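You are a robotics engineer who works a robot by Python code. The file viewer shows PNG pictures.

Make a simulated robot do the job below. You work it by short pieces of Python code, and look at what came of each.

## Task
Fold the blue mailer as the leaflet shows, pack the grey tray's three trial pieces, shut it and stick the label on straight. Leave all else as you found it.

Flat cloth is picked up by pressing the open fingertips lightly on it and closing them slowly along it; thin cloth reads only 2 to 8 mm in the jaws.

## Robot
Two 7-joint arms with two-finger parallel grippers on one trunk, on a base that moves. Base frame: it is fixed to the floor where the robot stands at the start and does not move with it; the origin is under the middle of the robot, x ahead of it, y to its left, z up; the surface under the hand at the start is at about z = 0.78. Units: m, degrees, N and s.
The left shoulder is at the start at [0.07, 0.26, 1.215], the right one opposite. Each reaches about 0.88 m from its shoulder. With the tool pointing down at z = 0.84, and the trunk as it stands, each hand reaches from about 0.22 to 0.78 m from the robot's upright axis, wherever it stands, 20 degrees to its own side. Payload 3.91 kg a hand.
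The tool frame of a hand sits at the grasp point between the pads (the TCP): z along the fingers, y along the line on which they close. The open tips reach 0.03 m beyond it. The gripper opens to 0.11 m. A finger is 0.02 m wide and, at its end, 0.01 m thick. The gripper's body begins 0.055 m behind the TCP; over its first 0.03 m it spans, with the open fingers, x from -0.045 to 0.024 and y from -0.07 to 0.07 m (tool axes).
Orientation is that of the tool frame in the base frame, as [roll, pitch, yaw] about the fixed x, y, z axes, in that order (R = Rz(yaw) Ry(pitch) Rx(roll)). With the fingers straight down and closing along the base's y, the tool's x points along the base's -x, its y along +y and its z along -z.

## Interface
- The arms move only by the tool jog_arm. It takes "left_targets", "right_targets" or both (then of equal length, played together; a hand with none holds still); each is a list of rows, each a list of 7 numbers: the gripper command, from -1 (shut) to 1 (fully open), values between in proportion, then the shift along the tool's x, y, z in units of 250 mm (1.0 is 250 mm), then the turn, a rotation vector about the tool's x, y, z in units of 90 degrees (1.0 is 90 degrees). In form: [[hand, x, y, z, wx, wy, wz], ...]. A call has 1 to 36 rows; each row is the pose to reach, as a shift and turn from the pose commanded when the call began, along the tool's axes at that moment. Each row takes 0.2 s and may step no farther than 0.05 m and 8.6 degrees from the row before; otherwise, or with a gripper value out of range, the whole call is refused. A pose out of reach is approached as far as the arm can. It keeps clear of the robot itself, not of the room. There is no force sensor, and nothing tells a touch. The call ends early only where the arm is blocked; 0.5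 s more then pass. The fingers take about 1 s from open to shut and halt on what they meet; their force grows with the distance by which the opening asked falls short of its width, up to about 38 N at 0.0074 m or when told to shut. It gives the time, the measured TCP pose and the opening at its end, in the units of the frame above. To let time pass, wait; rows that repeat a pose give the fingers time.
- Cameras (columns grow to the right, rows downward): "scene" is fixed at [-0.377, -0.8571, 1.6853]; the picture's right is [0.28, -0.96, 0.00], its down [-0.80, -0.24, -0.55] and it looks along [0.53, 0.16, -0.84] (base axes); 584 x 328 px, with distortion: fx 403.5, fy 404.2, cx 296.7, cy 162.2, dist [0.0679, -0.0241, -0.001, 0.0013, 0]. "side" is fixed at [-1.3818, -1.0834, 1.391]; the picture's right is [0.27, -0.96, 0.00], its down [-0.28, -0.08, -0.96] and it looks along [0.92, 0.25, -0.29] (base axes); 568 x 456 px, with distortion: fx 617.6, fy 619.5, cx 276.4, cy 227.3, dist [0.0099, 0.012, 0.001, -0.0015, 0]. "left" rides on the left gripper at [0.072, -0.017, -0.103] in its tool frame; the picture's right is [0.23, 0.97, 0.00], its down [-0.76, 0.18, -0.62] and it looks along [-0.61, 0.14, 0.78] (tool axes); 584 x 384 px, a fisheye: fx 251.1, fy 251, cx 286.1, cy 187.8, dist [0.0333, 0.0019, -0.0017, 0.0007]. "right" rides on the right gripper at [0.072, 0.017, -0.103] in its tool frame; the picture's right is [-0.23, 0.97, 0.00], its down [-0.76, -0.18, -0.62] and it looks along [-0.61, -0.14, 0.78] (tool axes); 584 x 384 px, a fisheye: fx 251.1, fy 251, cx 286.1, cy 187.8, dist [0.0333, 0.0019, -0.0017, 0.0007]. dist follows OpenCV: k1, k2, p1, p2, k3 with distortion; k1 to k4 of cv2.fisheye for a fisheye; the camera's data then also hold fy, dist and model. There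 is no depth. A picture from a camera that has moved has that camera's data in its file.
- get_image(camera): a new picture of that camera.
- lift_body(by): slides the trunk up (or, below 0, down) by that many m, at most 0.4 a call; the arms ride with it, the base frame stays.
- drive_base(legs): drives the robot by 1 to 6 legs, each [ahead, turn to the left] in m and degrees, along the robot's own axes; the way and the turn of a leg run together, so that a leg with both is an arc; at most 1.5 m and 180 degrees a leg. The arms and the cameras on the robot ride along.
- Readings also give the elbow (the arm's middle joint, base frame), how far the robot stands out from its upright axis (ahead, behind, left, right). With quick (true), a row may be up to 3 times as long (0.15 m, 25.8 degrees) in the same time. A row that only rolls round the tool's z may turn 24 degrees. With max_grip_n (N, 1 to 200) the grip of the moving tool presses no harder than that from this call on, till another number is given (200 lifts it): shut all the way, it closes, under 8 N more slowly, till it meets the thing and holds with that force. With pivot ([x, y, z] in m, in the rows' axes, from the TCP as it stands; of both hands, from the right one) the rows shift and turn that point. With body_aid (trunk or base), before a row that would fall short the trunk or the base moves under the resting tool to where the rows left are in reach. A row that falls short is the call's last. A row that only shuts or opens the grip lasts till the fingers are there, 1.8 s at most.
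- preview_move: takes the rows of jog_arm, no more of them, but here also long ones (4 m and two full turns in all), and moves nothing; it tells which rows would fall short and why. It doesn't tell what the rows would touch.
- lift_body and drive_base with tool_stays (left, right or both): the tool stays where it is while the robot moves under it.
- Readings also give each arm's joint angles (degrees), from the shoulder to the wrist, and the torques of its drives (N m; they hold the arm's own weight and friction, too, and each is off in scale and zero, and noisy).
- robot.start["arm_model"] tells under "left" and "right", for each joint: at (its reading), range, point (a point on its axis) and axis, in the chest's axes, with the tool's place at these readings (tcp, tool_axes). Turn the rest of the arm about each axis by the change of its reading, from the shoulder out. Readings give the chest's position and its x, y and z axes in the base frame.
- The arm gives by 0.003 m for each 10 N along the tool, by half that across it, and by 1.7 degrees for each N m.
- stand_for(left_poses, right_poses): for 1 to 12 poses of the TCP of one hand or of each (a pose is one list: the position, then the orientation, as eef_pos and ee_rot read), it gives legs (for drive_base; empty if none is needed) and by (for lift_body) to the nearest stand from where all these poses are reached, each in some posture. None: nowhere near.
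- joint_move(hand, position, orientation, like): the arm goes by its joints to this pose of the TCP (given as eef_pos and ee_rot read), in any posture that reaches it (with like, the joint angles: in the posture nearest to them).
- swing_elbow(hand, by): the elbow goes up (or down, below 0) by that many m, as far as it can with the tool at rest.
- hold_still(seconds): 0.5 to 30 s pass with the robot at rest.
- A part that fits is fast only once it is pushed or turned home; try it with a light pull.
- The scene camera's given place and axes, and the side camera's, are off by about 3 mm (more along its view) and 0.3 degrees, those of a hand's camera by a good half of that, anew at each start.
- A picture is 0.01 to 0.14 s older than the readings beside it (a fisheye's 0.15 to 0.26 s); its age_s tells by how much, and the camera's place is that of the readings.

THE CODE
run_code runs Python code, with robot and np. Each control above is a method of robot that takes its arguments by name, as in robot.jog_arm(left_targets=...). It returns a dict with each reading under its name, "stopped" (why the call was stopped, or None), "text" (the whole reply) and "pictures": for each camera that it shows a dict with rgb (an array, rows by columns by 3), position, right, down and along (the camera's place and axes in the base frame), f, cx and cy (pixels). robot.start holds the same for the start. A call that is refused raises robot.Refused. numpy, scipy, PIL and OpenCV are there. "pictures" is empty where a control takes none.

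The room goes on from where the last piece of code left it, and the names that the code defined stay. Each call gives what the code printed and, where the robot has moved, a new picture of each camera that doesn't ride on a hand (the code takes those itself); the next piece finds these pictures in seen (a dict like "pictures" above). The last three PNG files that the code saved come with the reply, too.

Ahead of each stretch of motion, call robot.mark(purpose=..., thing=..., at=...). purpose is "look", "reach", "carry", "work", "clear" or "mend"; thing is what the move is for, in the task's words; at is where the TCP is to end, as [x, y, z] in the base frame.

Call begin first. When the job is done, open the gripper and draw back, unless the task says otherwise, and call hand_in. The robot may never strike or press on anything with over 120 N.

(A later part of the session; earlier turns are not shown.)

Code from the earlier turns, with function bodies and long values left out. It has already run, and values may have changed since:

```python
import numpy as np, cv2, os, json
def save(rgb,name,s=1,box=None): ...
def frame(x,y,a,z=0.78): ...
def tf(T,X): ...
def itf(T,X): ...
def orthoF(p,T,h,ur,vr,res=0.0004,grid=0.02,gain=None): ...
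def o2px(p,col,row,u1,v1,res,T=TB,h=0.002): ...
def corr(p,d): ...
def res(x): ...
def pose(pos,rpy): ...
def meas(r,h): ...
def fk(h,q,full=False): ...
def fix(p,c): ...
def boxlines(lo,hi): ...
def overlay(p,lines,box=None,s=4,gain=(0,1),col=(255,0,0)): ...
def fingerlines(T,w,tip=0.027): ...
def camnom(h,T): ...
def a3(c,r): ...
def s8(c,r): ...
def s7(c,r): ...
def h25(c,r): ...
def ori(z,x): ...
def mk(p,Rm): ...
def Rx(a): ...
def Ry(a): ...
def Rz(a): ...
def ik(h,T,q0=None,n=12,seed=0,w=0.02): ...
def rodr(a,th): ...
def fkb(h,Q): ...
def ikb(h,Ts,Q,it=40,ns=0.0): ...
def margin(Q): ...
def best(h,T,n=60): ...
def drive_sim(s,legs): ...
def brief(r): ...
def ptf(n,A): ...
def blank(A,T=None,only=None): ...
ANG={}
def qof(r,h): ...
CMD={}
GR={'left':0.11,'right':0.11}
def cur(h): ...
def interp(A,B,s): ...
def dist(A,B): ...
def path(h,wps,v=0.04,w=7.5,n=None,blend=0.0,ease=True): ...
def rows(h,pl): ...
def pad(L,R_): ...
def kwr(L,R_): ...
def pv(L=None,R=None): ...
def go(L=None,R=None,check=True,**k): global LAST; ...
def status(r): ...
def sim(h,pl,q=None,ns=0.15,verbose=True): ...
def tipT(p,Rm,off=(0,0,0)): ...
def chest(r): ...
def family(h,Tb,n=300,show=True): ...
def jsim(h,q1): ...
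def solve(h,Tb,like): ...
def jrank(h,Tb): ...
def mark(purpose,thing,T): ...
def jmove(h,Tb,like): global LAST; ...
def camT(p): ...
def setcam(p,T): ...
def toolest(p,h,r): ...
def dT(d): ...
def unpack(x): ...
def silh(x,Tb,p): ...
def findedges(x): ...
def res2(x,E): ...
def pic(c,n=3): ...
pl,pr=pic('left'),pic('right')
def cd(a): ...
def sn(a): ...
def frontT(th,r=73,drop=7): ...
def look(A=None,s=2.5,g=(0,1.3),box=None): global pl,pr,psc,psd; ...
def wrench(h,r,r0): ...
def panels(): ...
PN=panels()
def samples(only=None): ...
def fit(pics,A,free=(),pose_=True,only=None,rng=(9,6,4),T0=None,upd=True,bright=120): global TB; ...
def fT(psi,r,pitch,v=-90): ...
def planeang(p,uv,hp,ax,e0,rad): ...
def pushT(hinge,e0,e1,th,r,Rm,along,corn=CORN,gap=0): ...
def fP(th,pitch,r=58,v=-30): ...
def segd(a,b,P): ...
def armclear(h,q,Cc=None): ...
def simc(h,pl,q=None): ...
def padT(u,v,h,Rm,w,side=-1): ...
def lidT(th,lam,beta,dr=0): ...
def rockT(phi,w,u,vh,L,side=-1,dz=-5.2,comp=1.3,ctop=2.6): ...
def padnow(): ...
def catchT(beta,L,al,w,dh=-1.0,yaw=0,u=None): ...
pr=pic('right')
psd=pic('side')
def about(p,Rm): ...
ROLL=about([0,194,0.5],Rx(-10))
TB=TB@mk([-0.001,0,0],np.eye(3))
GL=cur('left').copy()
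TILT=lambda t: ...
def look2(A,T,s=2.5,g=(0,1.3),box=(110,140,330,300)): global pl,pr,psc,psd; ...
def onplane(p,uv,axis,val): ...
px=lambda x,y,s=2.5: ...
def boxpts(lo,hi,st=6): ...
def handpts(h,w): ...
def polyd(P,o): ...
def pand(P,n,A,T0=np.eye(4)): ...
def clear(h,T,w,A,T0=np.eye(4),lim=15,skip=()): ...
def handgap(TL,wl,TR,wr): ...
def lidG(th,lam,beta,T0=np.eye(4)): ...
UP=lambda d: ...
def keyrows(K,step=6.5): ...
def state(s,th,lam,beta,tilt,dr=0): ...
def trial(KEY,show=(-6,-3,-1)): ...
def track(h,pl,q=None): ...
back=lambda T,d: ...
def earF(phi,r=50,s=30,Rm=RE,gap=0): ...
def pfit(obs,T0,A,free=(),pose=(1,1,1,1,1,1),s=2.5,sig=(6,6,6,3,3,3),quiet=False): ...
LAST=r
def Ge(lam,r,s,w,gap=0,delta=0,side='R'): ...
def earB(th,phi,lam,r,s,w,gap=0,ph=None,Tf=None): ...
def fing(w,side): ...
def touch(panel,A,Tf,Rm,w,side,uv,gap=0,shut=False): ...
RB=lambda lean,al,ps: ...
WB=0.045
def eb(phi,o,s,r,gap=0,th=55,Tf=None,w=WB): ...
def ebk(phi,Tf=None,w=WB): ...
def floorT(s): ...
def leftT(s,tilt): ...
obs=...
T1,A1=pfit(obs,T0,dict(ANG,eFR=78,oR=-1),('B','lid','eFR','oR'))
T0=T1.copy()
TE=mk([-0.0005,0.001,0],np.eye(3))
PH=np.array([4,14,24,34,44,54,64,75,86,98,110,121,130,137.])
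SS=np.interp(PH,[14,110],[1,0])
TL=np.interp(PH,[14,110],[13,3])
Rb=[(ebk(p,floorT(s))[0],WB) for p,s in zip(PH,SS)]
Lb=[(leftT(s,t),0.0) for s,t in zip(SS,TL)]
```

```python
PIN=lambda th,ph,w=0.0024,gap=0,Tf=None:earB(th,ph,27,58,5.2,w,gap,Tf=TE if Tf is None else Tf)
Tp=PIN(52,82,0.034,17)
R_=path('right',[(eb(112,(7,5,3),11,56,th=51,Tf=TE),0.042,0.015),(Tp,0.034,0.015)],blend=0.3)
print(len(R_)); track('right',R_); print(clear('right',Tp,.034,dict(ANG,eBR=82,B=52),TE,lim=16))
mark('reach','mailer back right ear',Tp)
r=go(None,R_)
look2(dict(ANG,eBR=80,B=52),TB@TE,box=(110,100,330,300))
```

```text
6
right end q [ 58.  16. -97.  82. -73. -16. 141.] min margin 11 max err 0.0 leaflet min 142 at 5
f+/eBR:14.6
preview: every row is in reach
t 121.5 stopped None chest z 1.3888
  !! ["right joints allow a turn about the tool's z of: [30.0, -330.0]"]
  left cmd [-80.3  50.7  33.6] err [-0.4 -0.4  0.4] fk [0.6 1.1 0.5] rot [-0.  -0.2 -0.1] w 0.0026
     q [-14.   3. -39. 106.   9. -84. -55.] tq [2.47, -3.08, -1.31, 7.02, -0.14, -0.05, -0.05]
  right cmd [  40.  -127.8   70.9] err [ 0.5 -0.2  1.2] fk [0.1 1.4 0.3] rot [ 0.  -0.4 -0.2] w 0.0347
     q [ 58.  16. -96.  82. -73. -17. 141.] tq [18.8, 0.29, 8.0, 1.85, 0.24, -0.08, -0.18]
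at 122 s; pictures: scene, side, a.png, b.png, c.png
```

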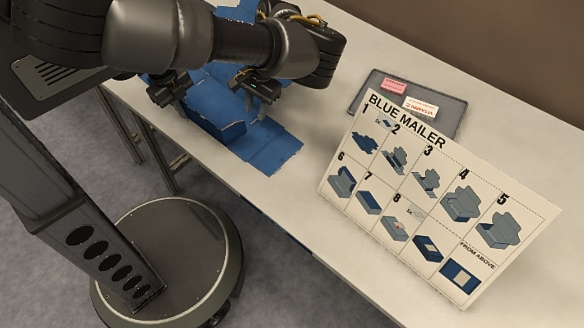

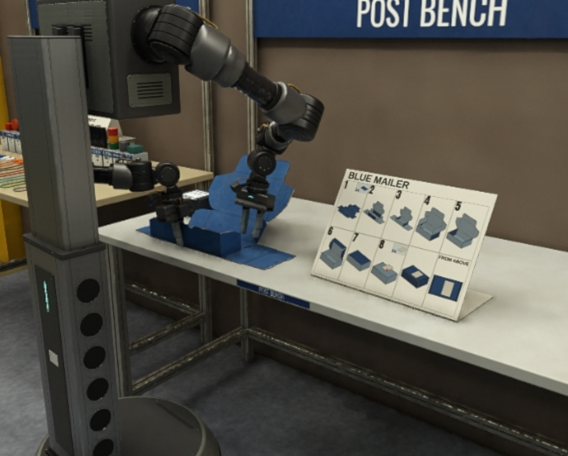

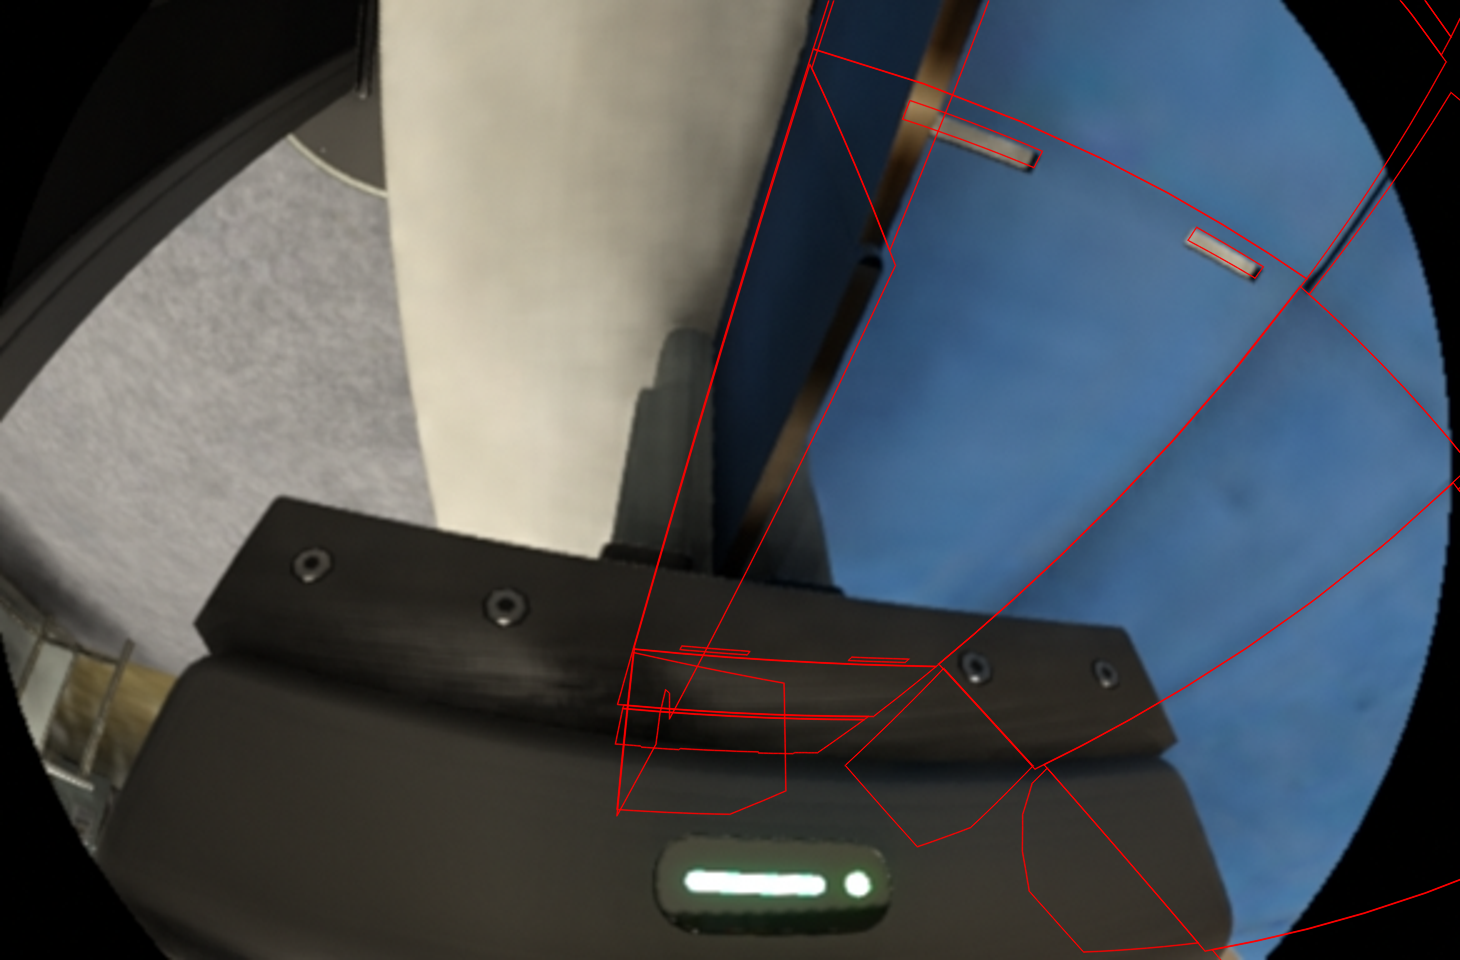

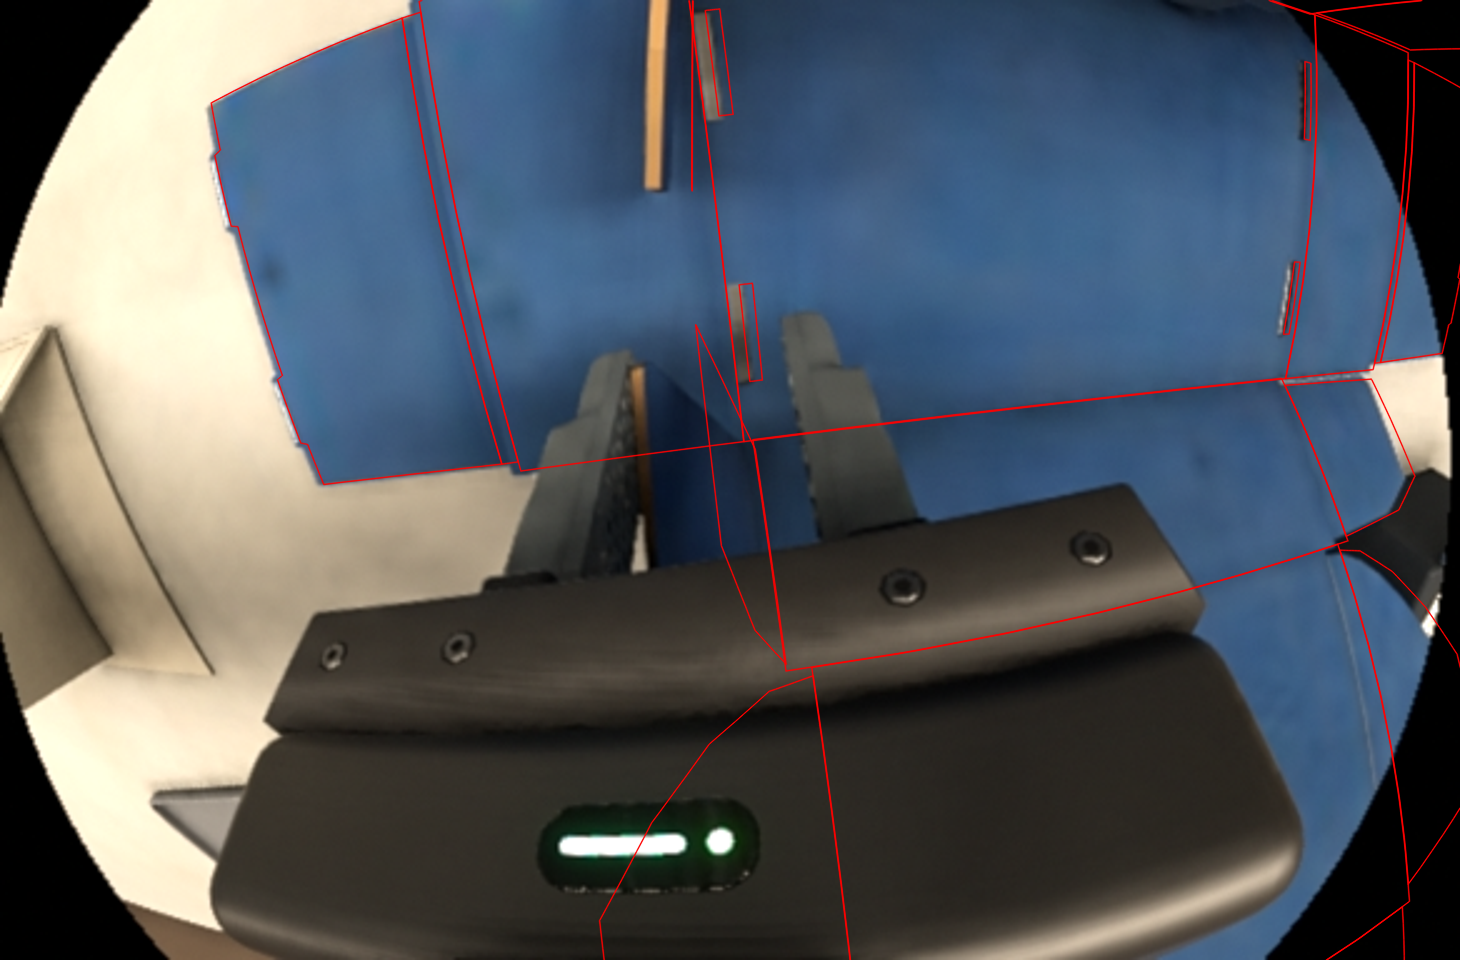

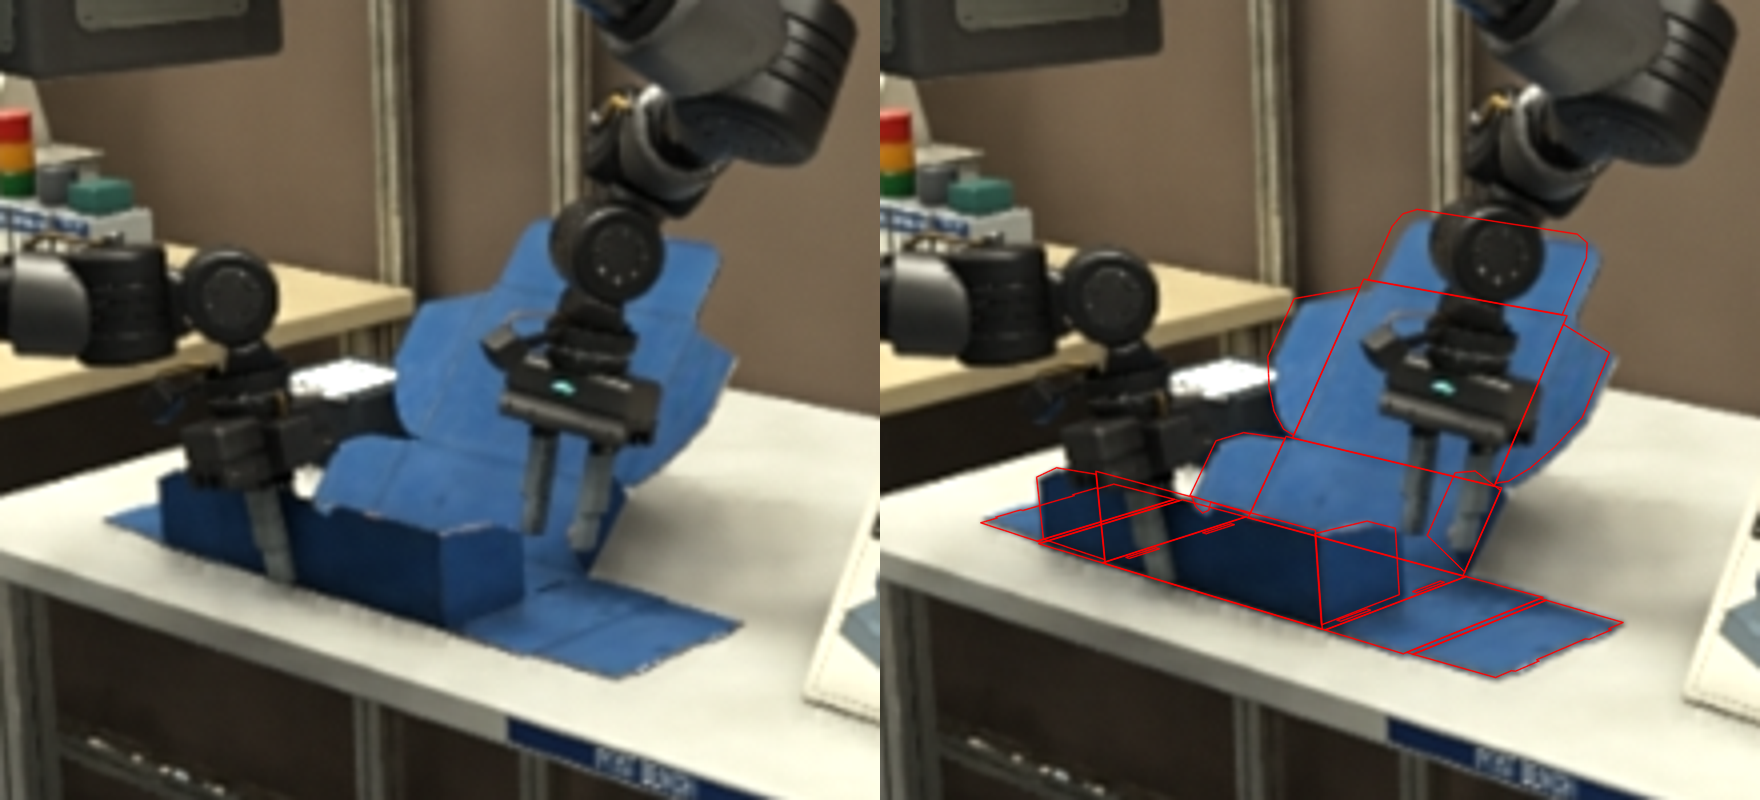

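```python
O=(110,100)
obs=[(pr,'base',(-40.5,-114),(708,66)),(pr,'base',(40.5,-114),(738,333)),(pr,'base',(40.5,114),(1287,298)),(pr,'base',(-40.5,114),(1304,100)),(pr,'oR',(76.5,-196),(513,474)),(pr,'iR',(70.7,-275.7),(322,486)),(pr,'iR',(-70.7,-275.7),(209,105)),
(pr,'eBR',(81.8,-189.7,1.5),(637,368)),(pr,'B',(150,117),(1336,541)),(pr,'lid',(152.5,109.5),(1327,552)),(pr,'base',(77.5,117),(1281,380)),(pr,'eFR',(-133.5,-189.7,1.5),(654,190)),
(pl,'base',(40.5,114),(1222,255)),(pl,'base',(-25,114),(1037,162)),(pl,'base',(77.5,117),(1307,290)),
(psd,'lid',(299.5,-107),(697,326),4,O),(psd,'lid',(299.5,107),(497,291),4,O),(psd,'B',(151.5,-117),(626,488),4,O)]
T1,A1=pfit(obs,TE,dict(ANG,eBR=68,B=49),('B','lid','eFR','eBR'),pose=(1,1,0,0,0,1))
save(overlay(pr,blank(A1,TB@T1),None,2.5,(0,1.3)),'b.png'); print(T1[:3,3]*1e3)
```

```text
shift [ 0.2 -1.3 -0. ] rot [-0.  -0.   0.1] sd [0.3 0.5 0.  0.  0.  0.1] {'B': (47.1, 0.6), 'lid': (1.2, 1.8), 'eFR': (78.6, 0.6), 'eBR': (70.0, 0.7)}
res px [2.5 3.6 1.3 0.7 2.  0.3 0.8 0.5 0.6 0.6 0.7 0.  1.5 1.4 2.9 0.2 0.3 0.8]
[-3.01209758e-01 -3.32323163e-01 -6.18823952e-07]
at 122 s; pictures: b.png
```

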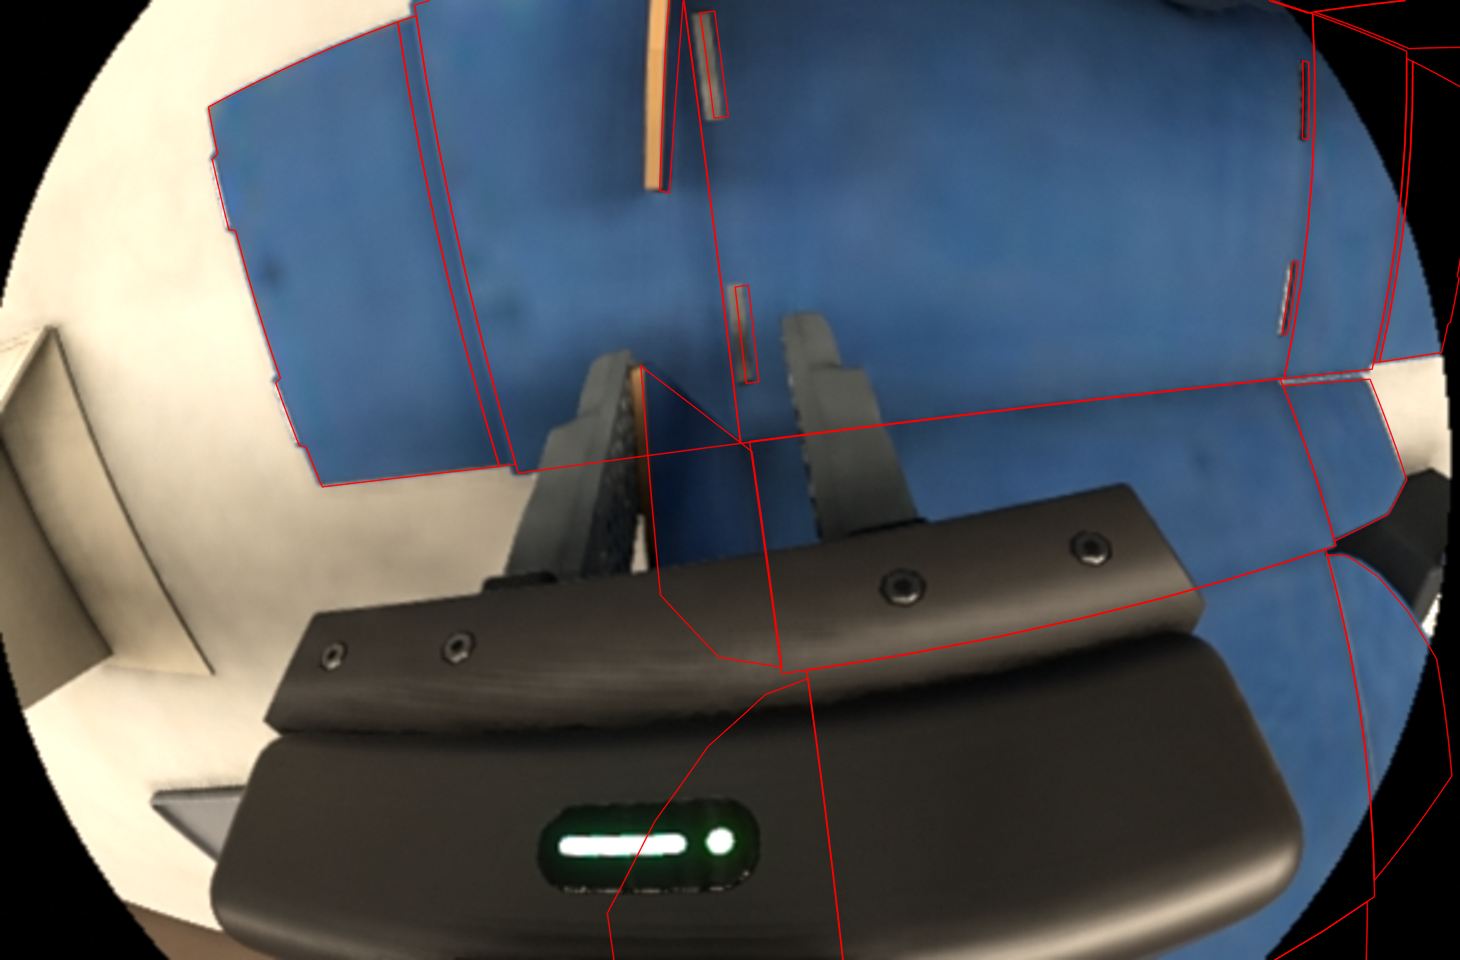

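```python
TE=T1.copy(); ANG.update(B=47,lid=0,eFR=78.6,eBR=70)
Rd=[(PIN(47.5,77,0.022,10),0.022),(PIN(47.5,77,0.010,4),0.010),(PIN(47.5,77),0.001),(PIN(47.5,77),0.0),(PIN(47.5,77),0.0)]
Re=[(PIN(th,ph),0.0) for th,ph in ((50,79),(55,83),(61,87),(67,91),(73,95),(78,98),(82,99))]
Lq=[(cur('left'),0.0)]*5+[(leftT(0,t),0.0) for t in (2.7,2.3,1.8,1.3,.8,.3,0)]
track('right',Rd+Re)
mark('work','mailer back wall: raise it by its right ear',Re[-1][0])
r=go(Lq,Rd+Re)
ANG.update(F=90,B=82,eBR=99)
look2(ANG,TB@TE,box=(110,100,330,300))
```

```text
right end q [  48.   15. -101.   97.  -68.  -61.  168.] min margin 3 max err 0.0 leaflet min 142 at 0
preview: every row is in reach
t 125.2 stopped None chest z 1.3888
  !! ["left joints allow a turn about the tool's z of: [190.0, -150.0]", "right joints allow a turn about the tool's z of: [200.0, -360.0]"]
  left cmd [-78.7  50.7  33.7] err [-1.4 -0.6  0.1] fk [-0.1  0.6  0.4] rot [-0.3 -0.3  0.1] w 0.0026
     q [-14.  -0. -34. 105.   7. -86. -58.] tq [2.13, -1.75, -2.19, 4.76, 0.05, -0.58, 0.3]
  right cmd [  10.8 -106.8   43.7] err [-0.6  0.7  1.1] fk [-1.2  1.2  0.5] rot [-0.1  0.1  0.1] w 0.0019
     q [  48.   15. -101.   97.  -68.  -61.  168.] tq [17.93, 0.15, 7.44, 2.32, 0.19, -1.01, 0.07]
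at 125 s; pictures: scene, side, a.png, b.png, c.png
```

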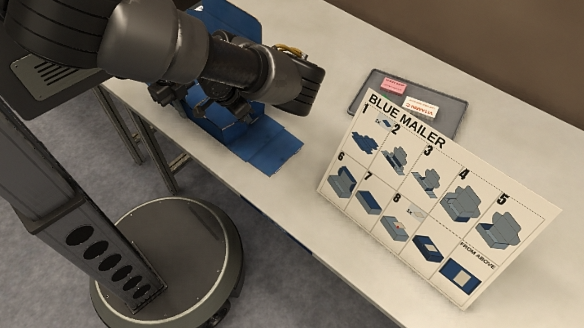

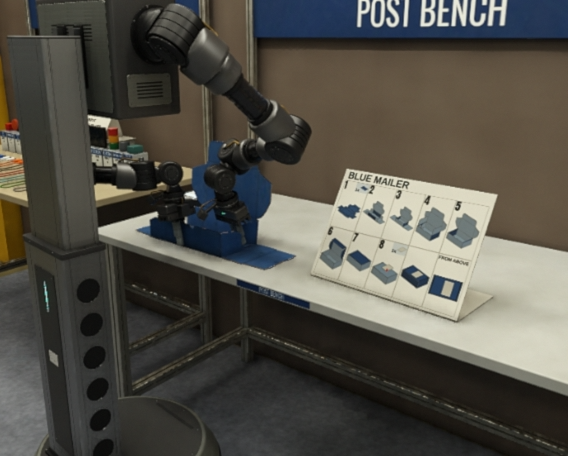

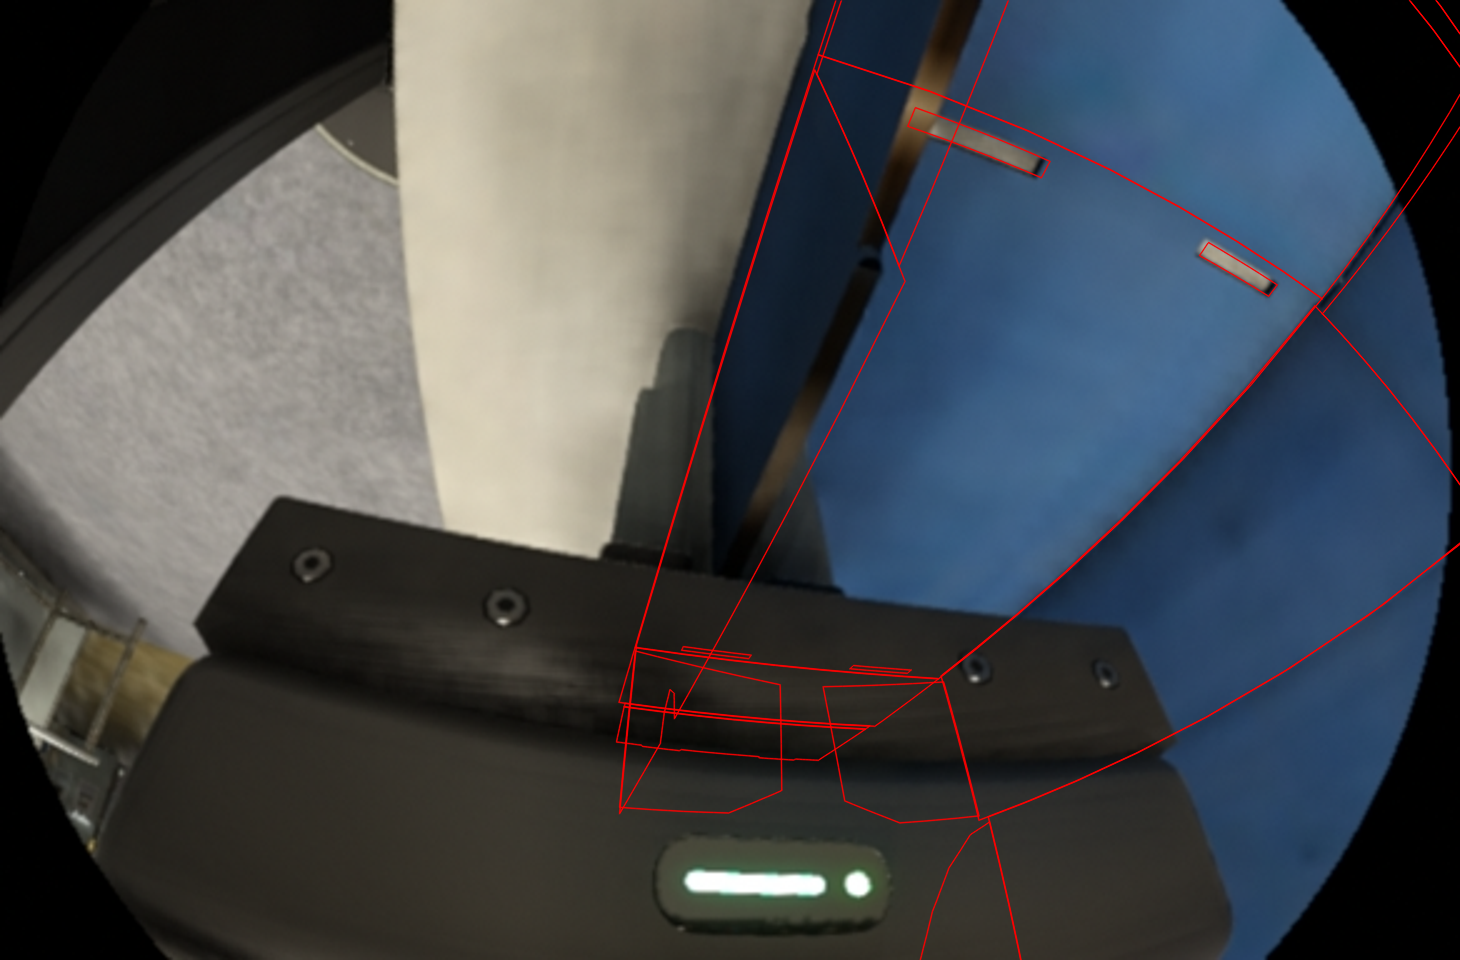

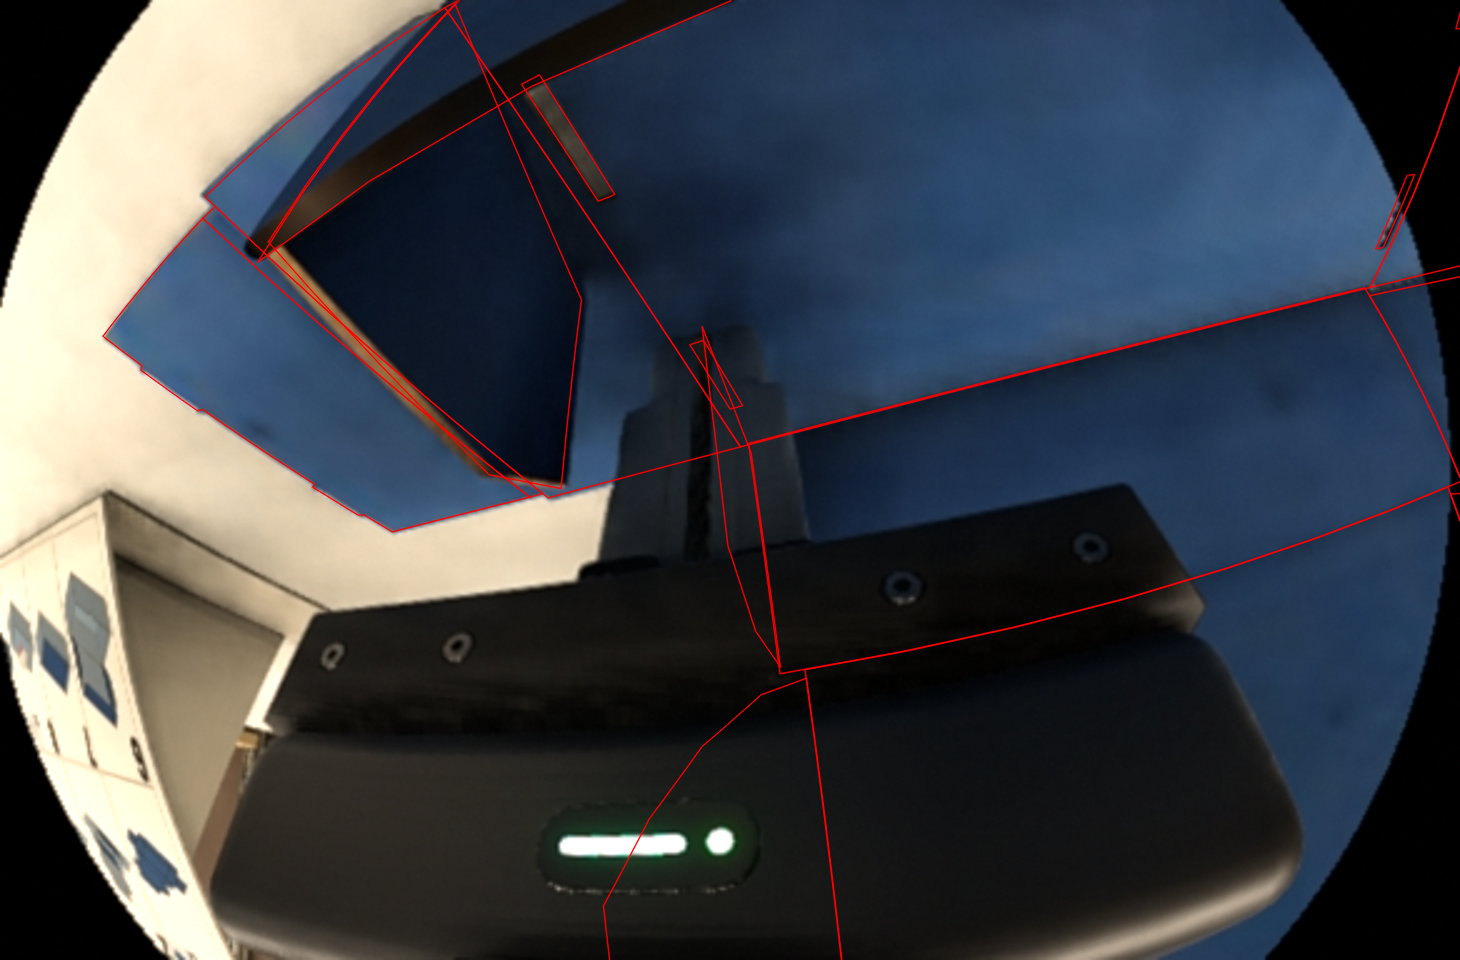

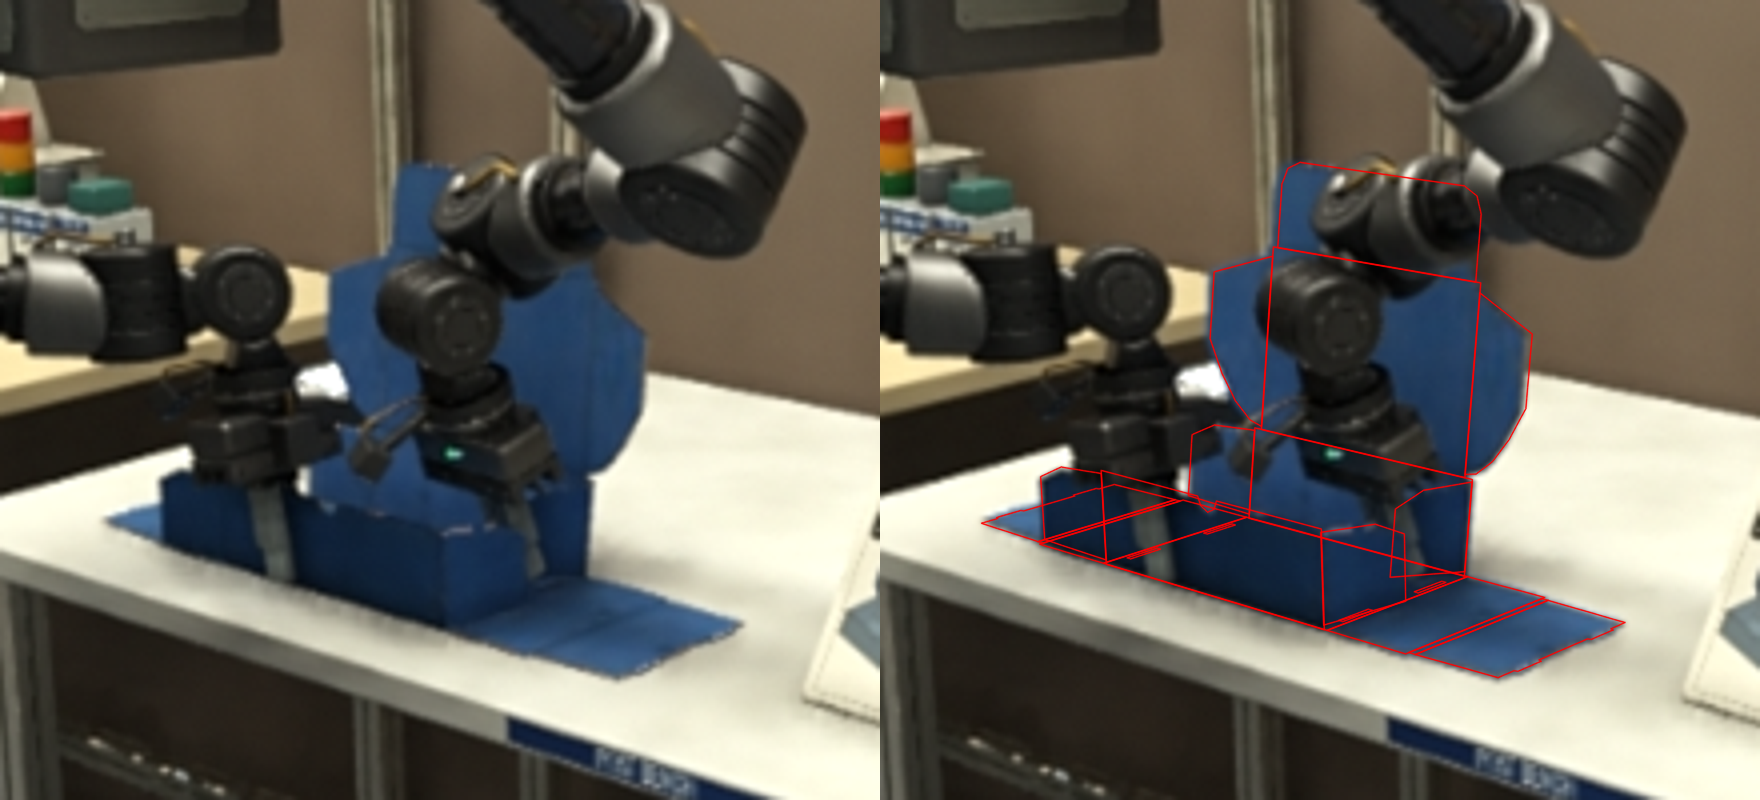

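```python
r0=LAST
HOLD=PIN(90,99)
R_=[(PIN(86,99),0.0),(PIN(89,99),0.0),(UP(-1)@HOLD,0.0),(UP(-3)@HOLD,0.0)]
track('right',R_)
mark('work','mailer back wall: square it and hold the blank down',R_[-1][0])
r=go(None,R_); print(wrench('right',r,r0))
ANG.update(B=90)
look2(ANG,TB@TE,box=(110,100,330,300))
```

```text
right end q [  45.   18. -106.   98.  -48.  -72.  154.] min margin 8 max err 0.0 leaflet min 143 at 0
preview: every row is in reach
t 126.4 stopped None chest z 1.3899
  !! ["right joints allow a turn about the tool's z of: [190.0, -360.0]"]
  left cmd [-78.7  50.7  33.7] err [-1.2 -0.8  0.1] fk [ 0.3 -0.1  0.3] rot [-0.3 -0.5  0.2] w 0.0026
     q [-14.  -0. -34. 105.   7. -86. -58.] tq [-1.22, -3.67, -0.04, 5.96, -0.46, -0.57, -0.52]
  right cmd [   5.6 -106.8   31.1] err [0.1 1.2 3.2] fk [-1.1  1.1  2.6] rot [ 0.1 -0.4  0. ] w 0.0019
     q [  46.   18. -106.   99.  -48.  -72.  155.] tq [13.73, 2.89, 5.42, 1.39, 0.62, -0.25, 0.01]
(array([ -0.5,  -7.3, -18.5]), array([ 4.15, -3.09,  2.35]))
at 126 s; pictures: scene, side, a.png, b.png, c.png
```

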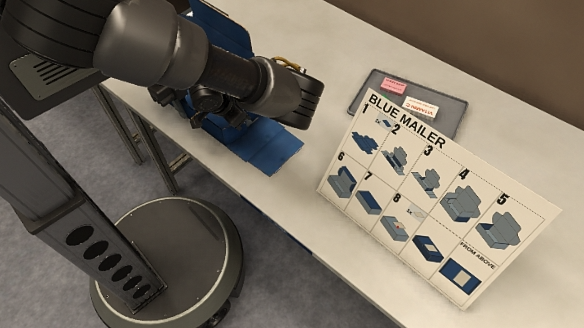

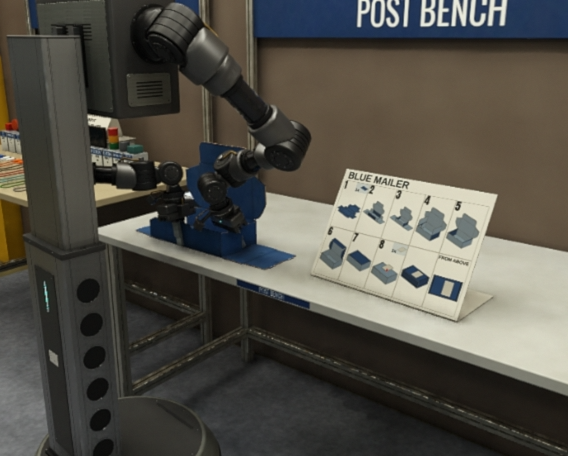

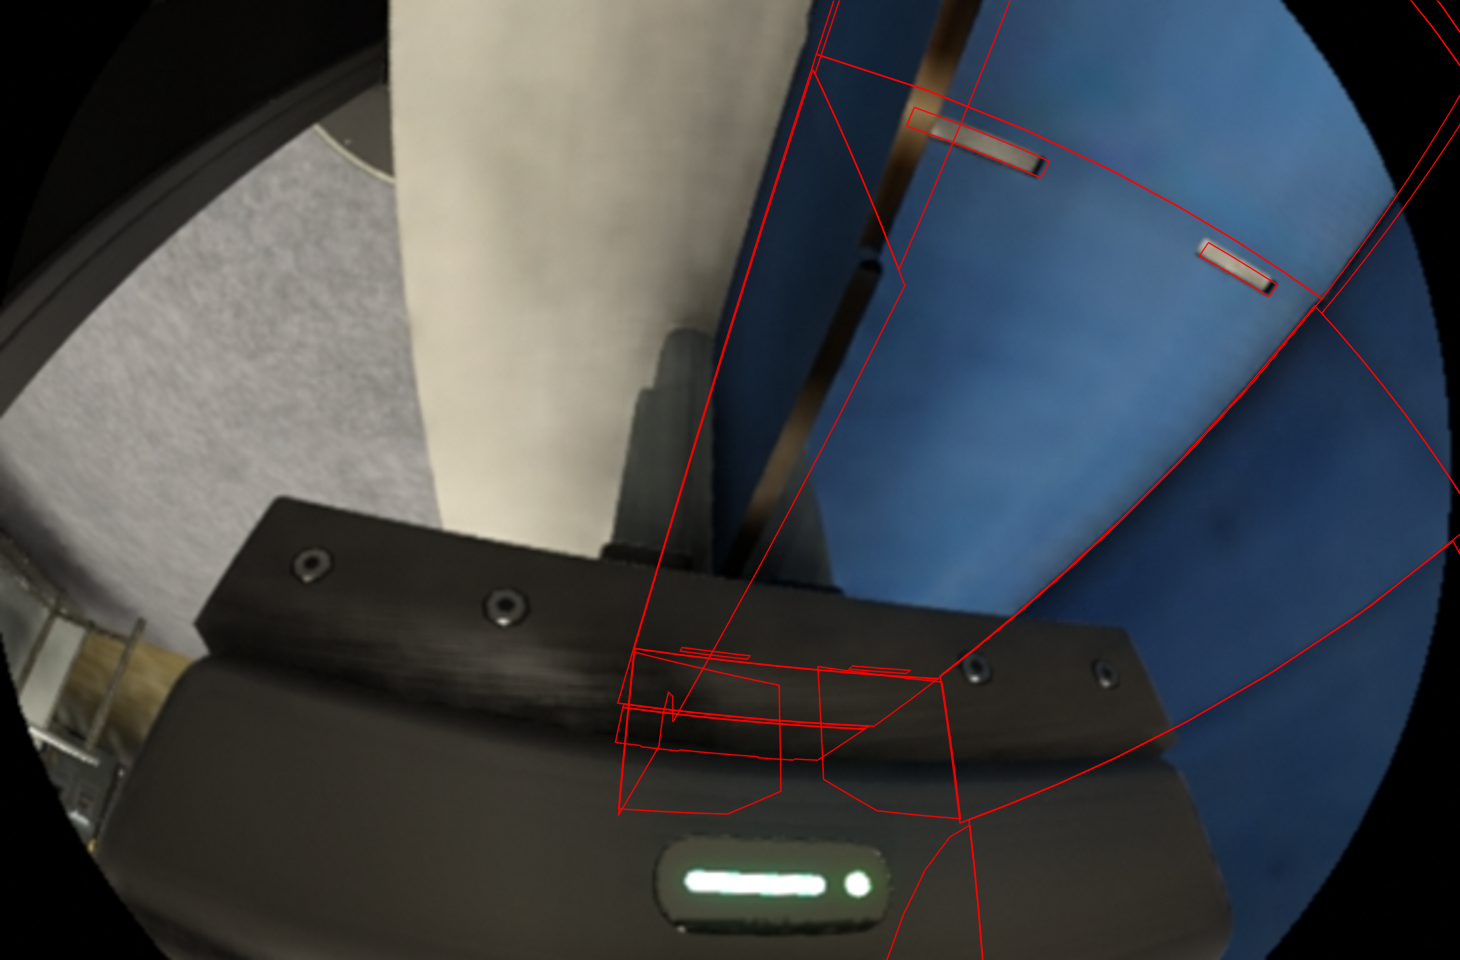

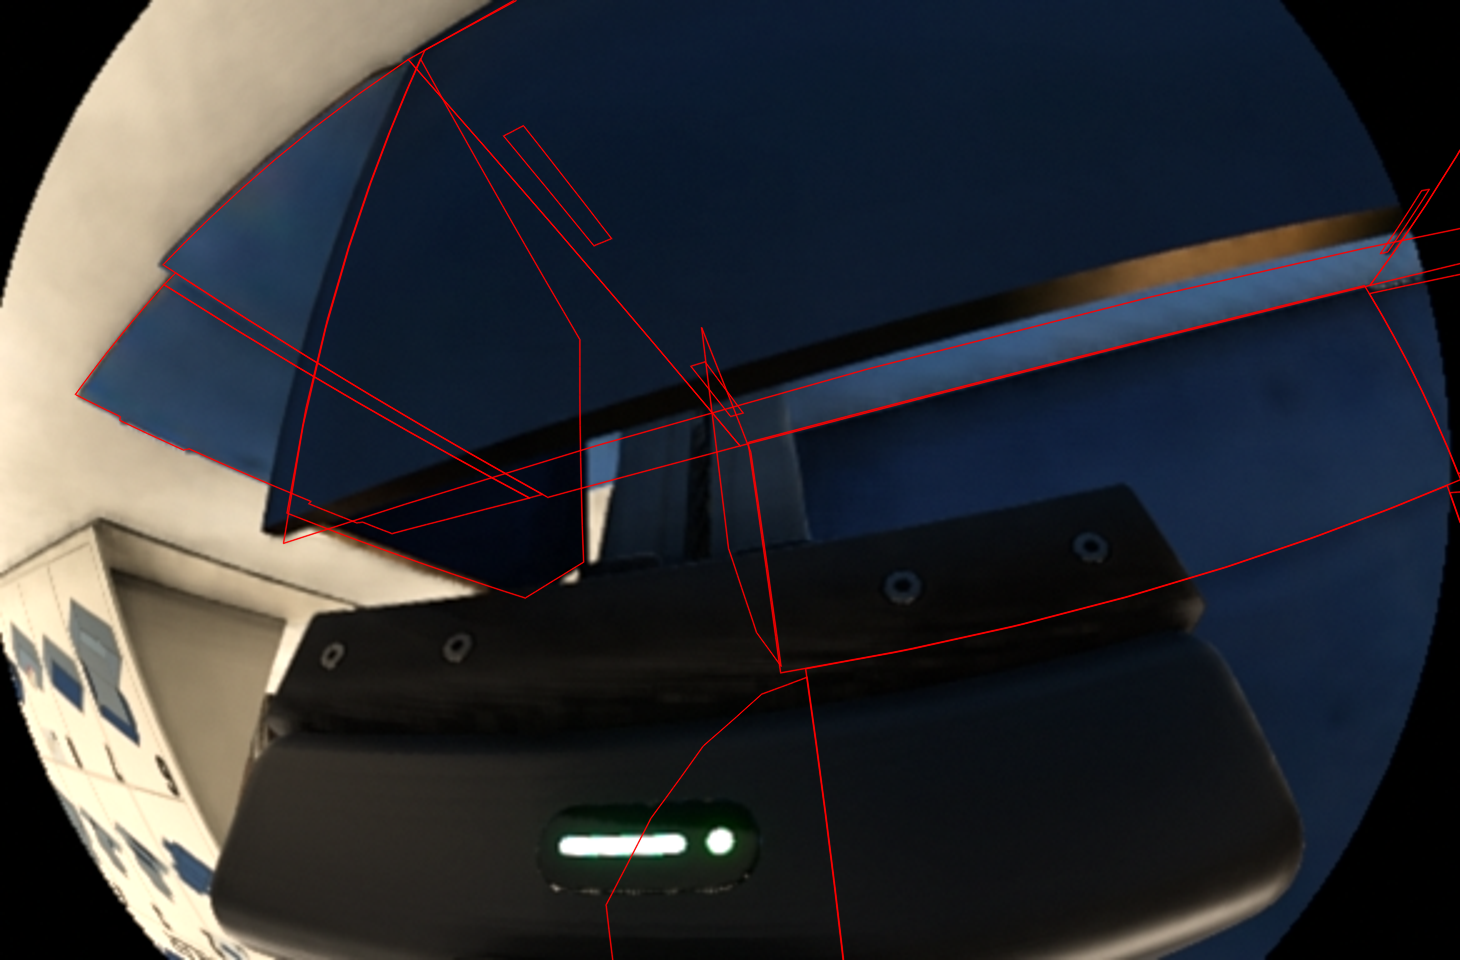

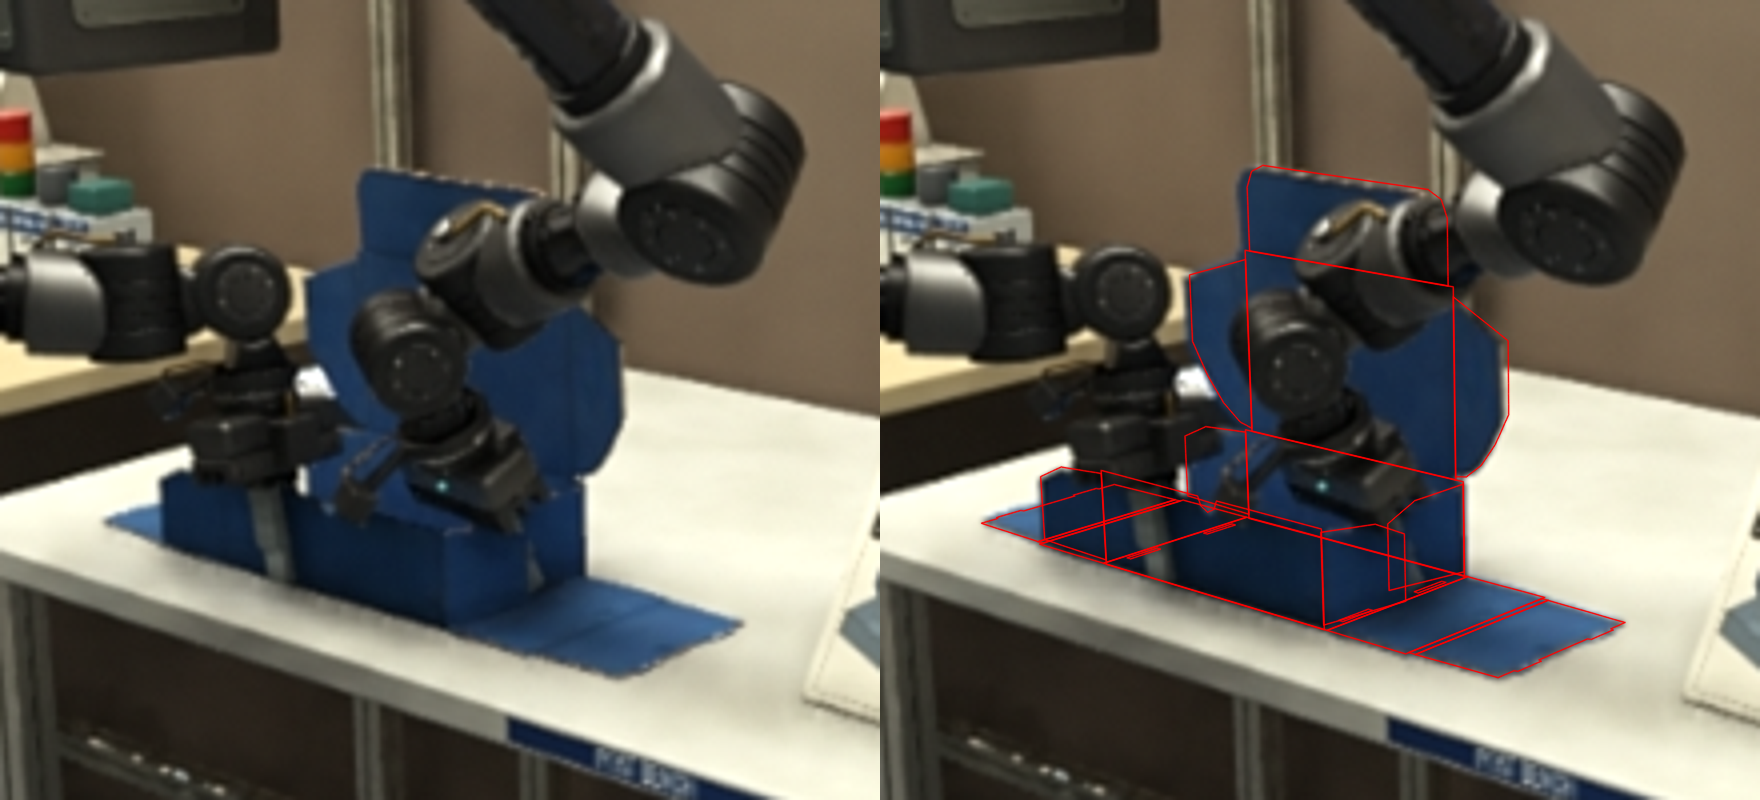

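```python
ANG.update(B=90.5,lid=1)
WF=0.028
def efl(phi,o,s,r,gap=0,Tf=None,w=WF,thF=90): return touch('eFL',dict(ANG,F=thF,eFL=phi),TE if Tf is None else Tf,RB(*o),w,-1,(-76.5-s,117+r),gap=gap)
Tc=cur('left')
S0=efl(0,(0,-14,-90),22,54,gap=10)
La=[(Tc,0.014),(UP(5)@Tc,WF)]; 
_c=CMD['left'].copy(); _g=GR['left']; CMD['left']=TB@La[-1][0]; GR['left']=WF
La+=path('left',[(interp(UP(16)@Tc,S0,.25),WF,0.025),(S0,WF,0.035)],blend=0.3); CMD['left']=_c; GR['left']=_g
PHL=(6,20,36,52,68,84,100,114,126,133,136.5)
oL=lambda p:(0,-14-10*p/136,-90+18*p/136)
Lb=[(efl(p,oL(p),24,np.interp(p,[0,90,136],[54,58,56])),WF) for p in PHL]
pv(La+Lb,None); track('left',La+Lb)
for i,(T,w) in enumerate(La): print(i,clear('left',T,w,ANG,TE,lim=9))
for p,(T,w) in list(zip(PHL,Lb))[::2]: print(p,clear('left',T,w,dict(ANG,eFL=p),TE,lim=12),handgap(T,w,cur('right'),0))
```

```text
preview: left hand would fall short: row 15, 16, 17, 18, 19 (row 15: the arm would meet the robot's body; short by 0.004 m and 1.0 degrees; another posture of the arm reaches the last pose; with body_aid the robot looks for a place from which the rows are in reach)
left end q [ -12.  -23.    4.  105.   28.  -92. -104.] min margin 0 max err 15.8 leaflet min 425 at 0
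0 f+/table:2.5 f+/base:-0.2 f+/F:4.7 f-/table:2.5 f-/base:8.8 f-/F:6.9 body/F:5.3
1 f+/table:7.5 f+/base:4.8 f-/table:7.5
2 f+/base:8.3
3 
4 
5 
6 
7 
6 f-/eFL:-0 193
36 f+/eFL:10.2 f-/eFL:0 192
68 f+/eFL:10.2 f-/eFL:-0 174
100 f-/eFL:0 148
126 f-/eFL:0 125
136.5 f-/eFL:-0 116
at 126 s; pictures: scene, side
```

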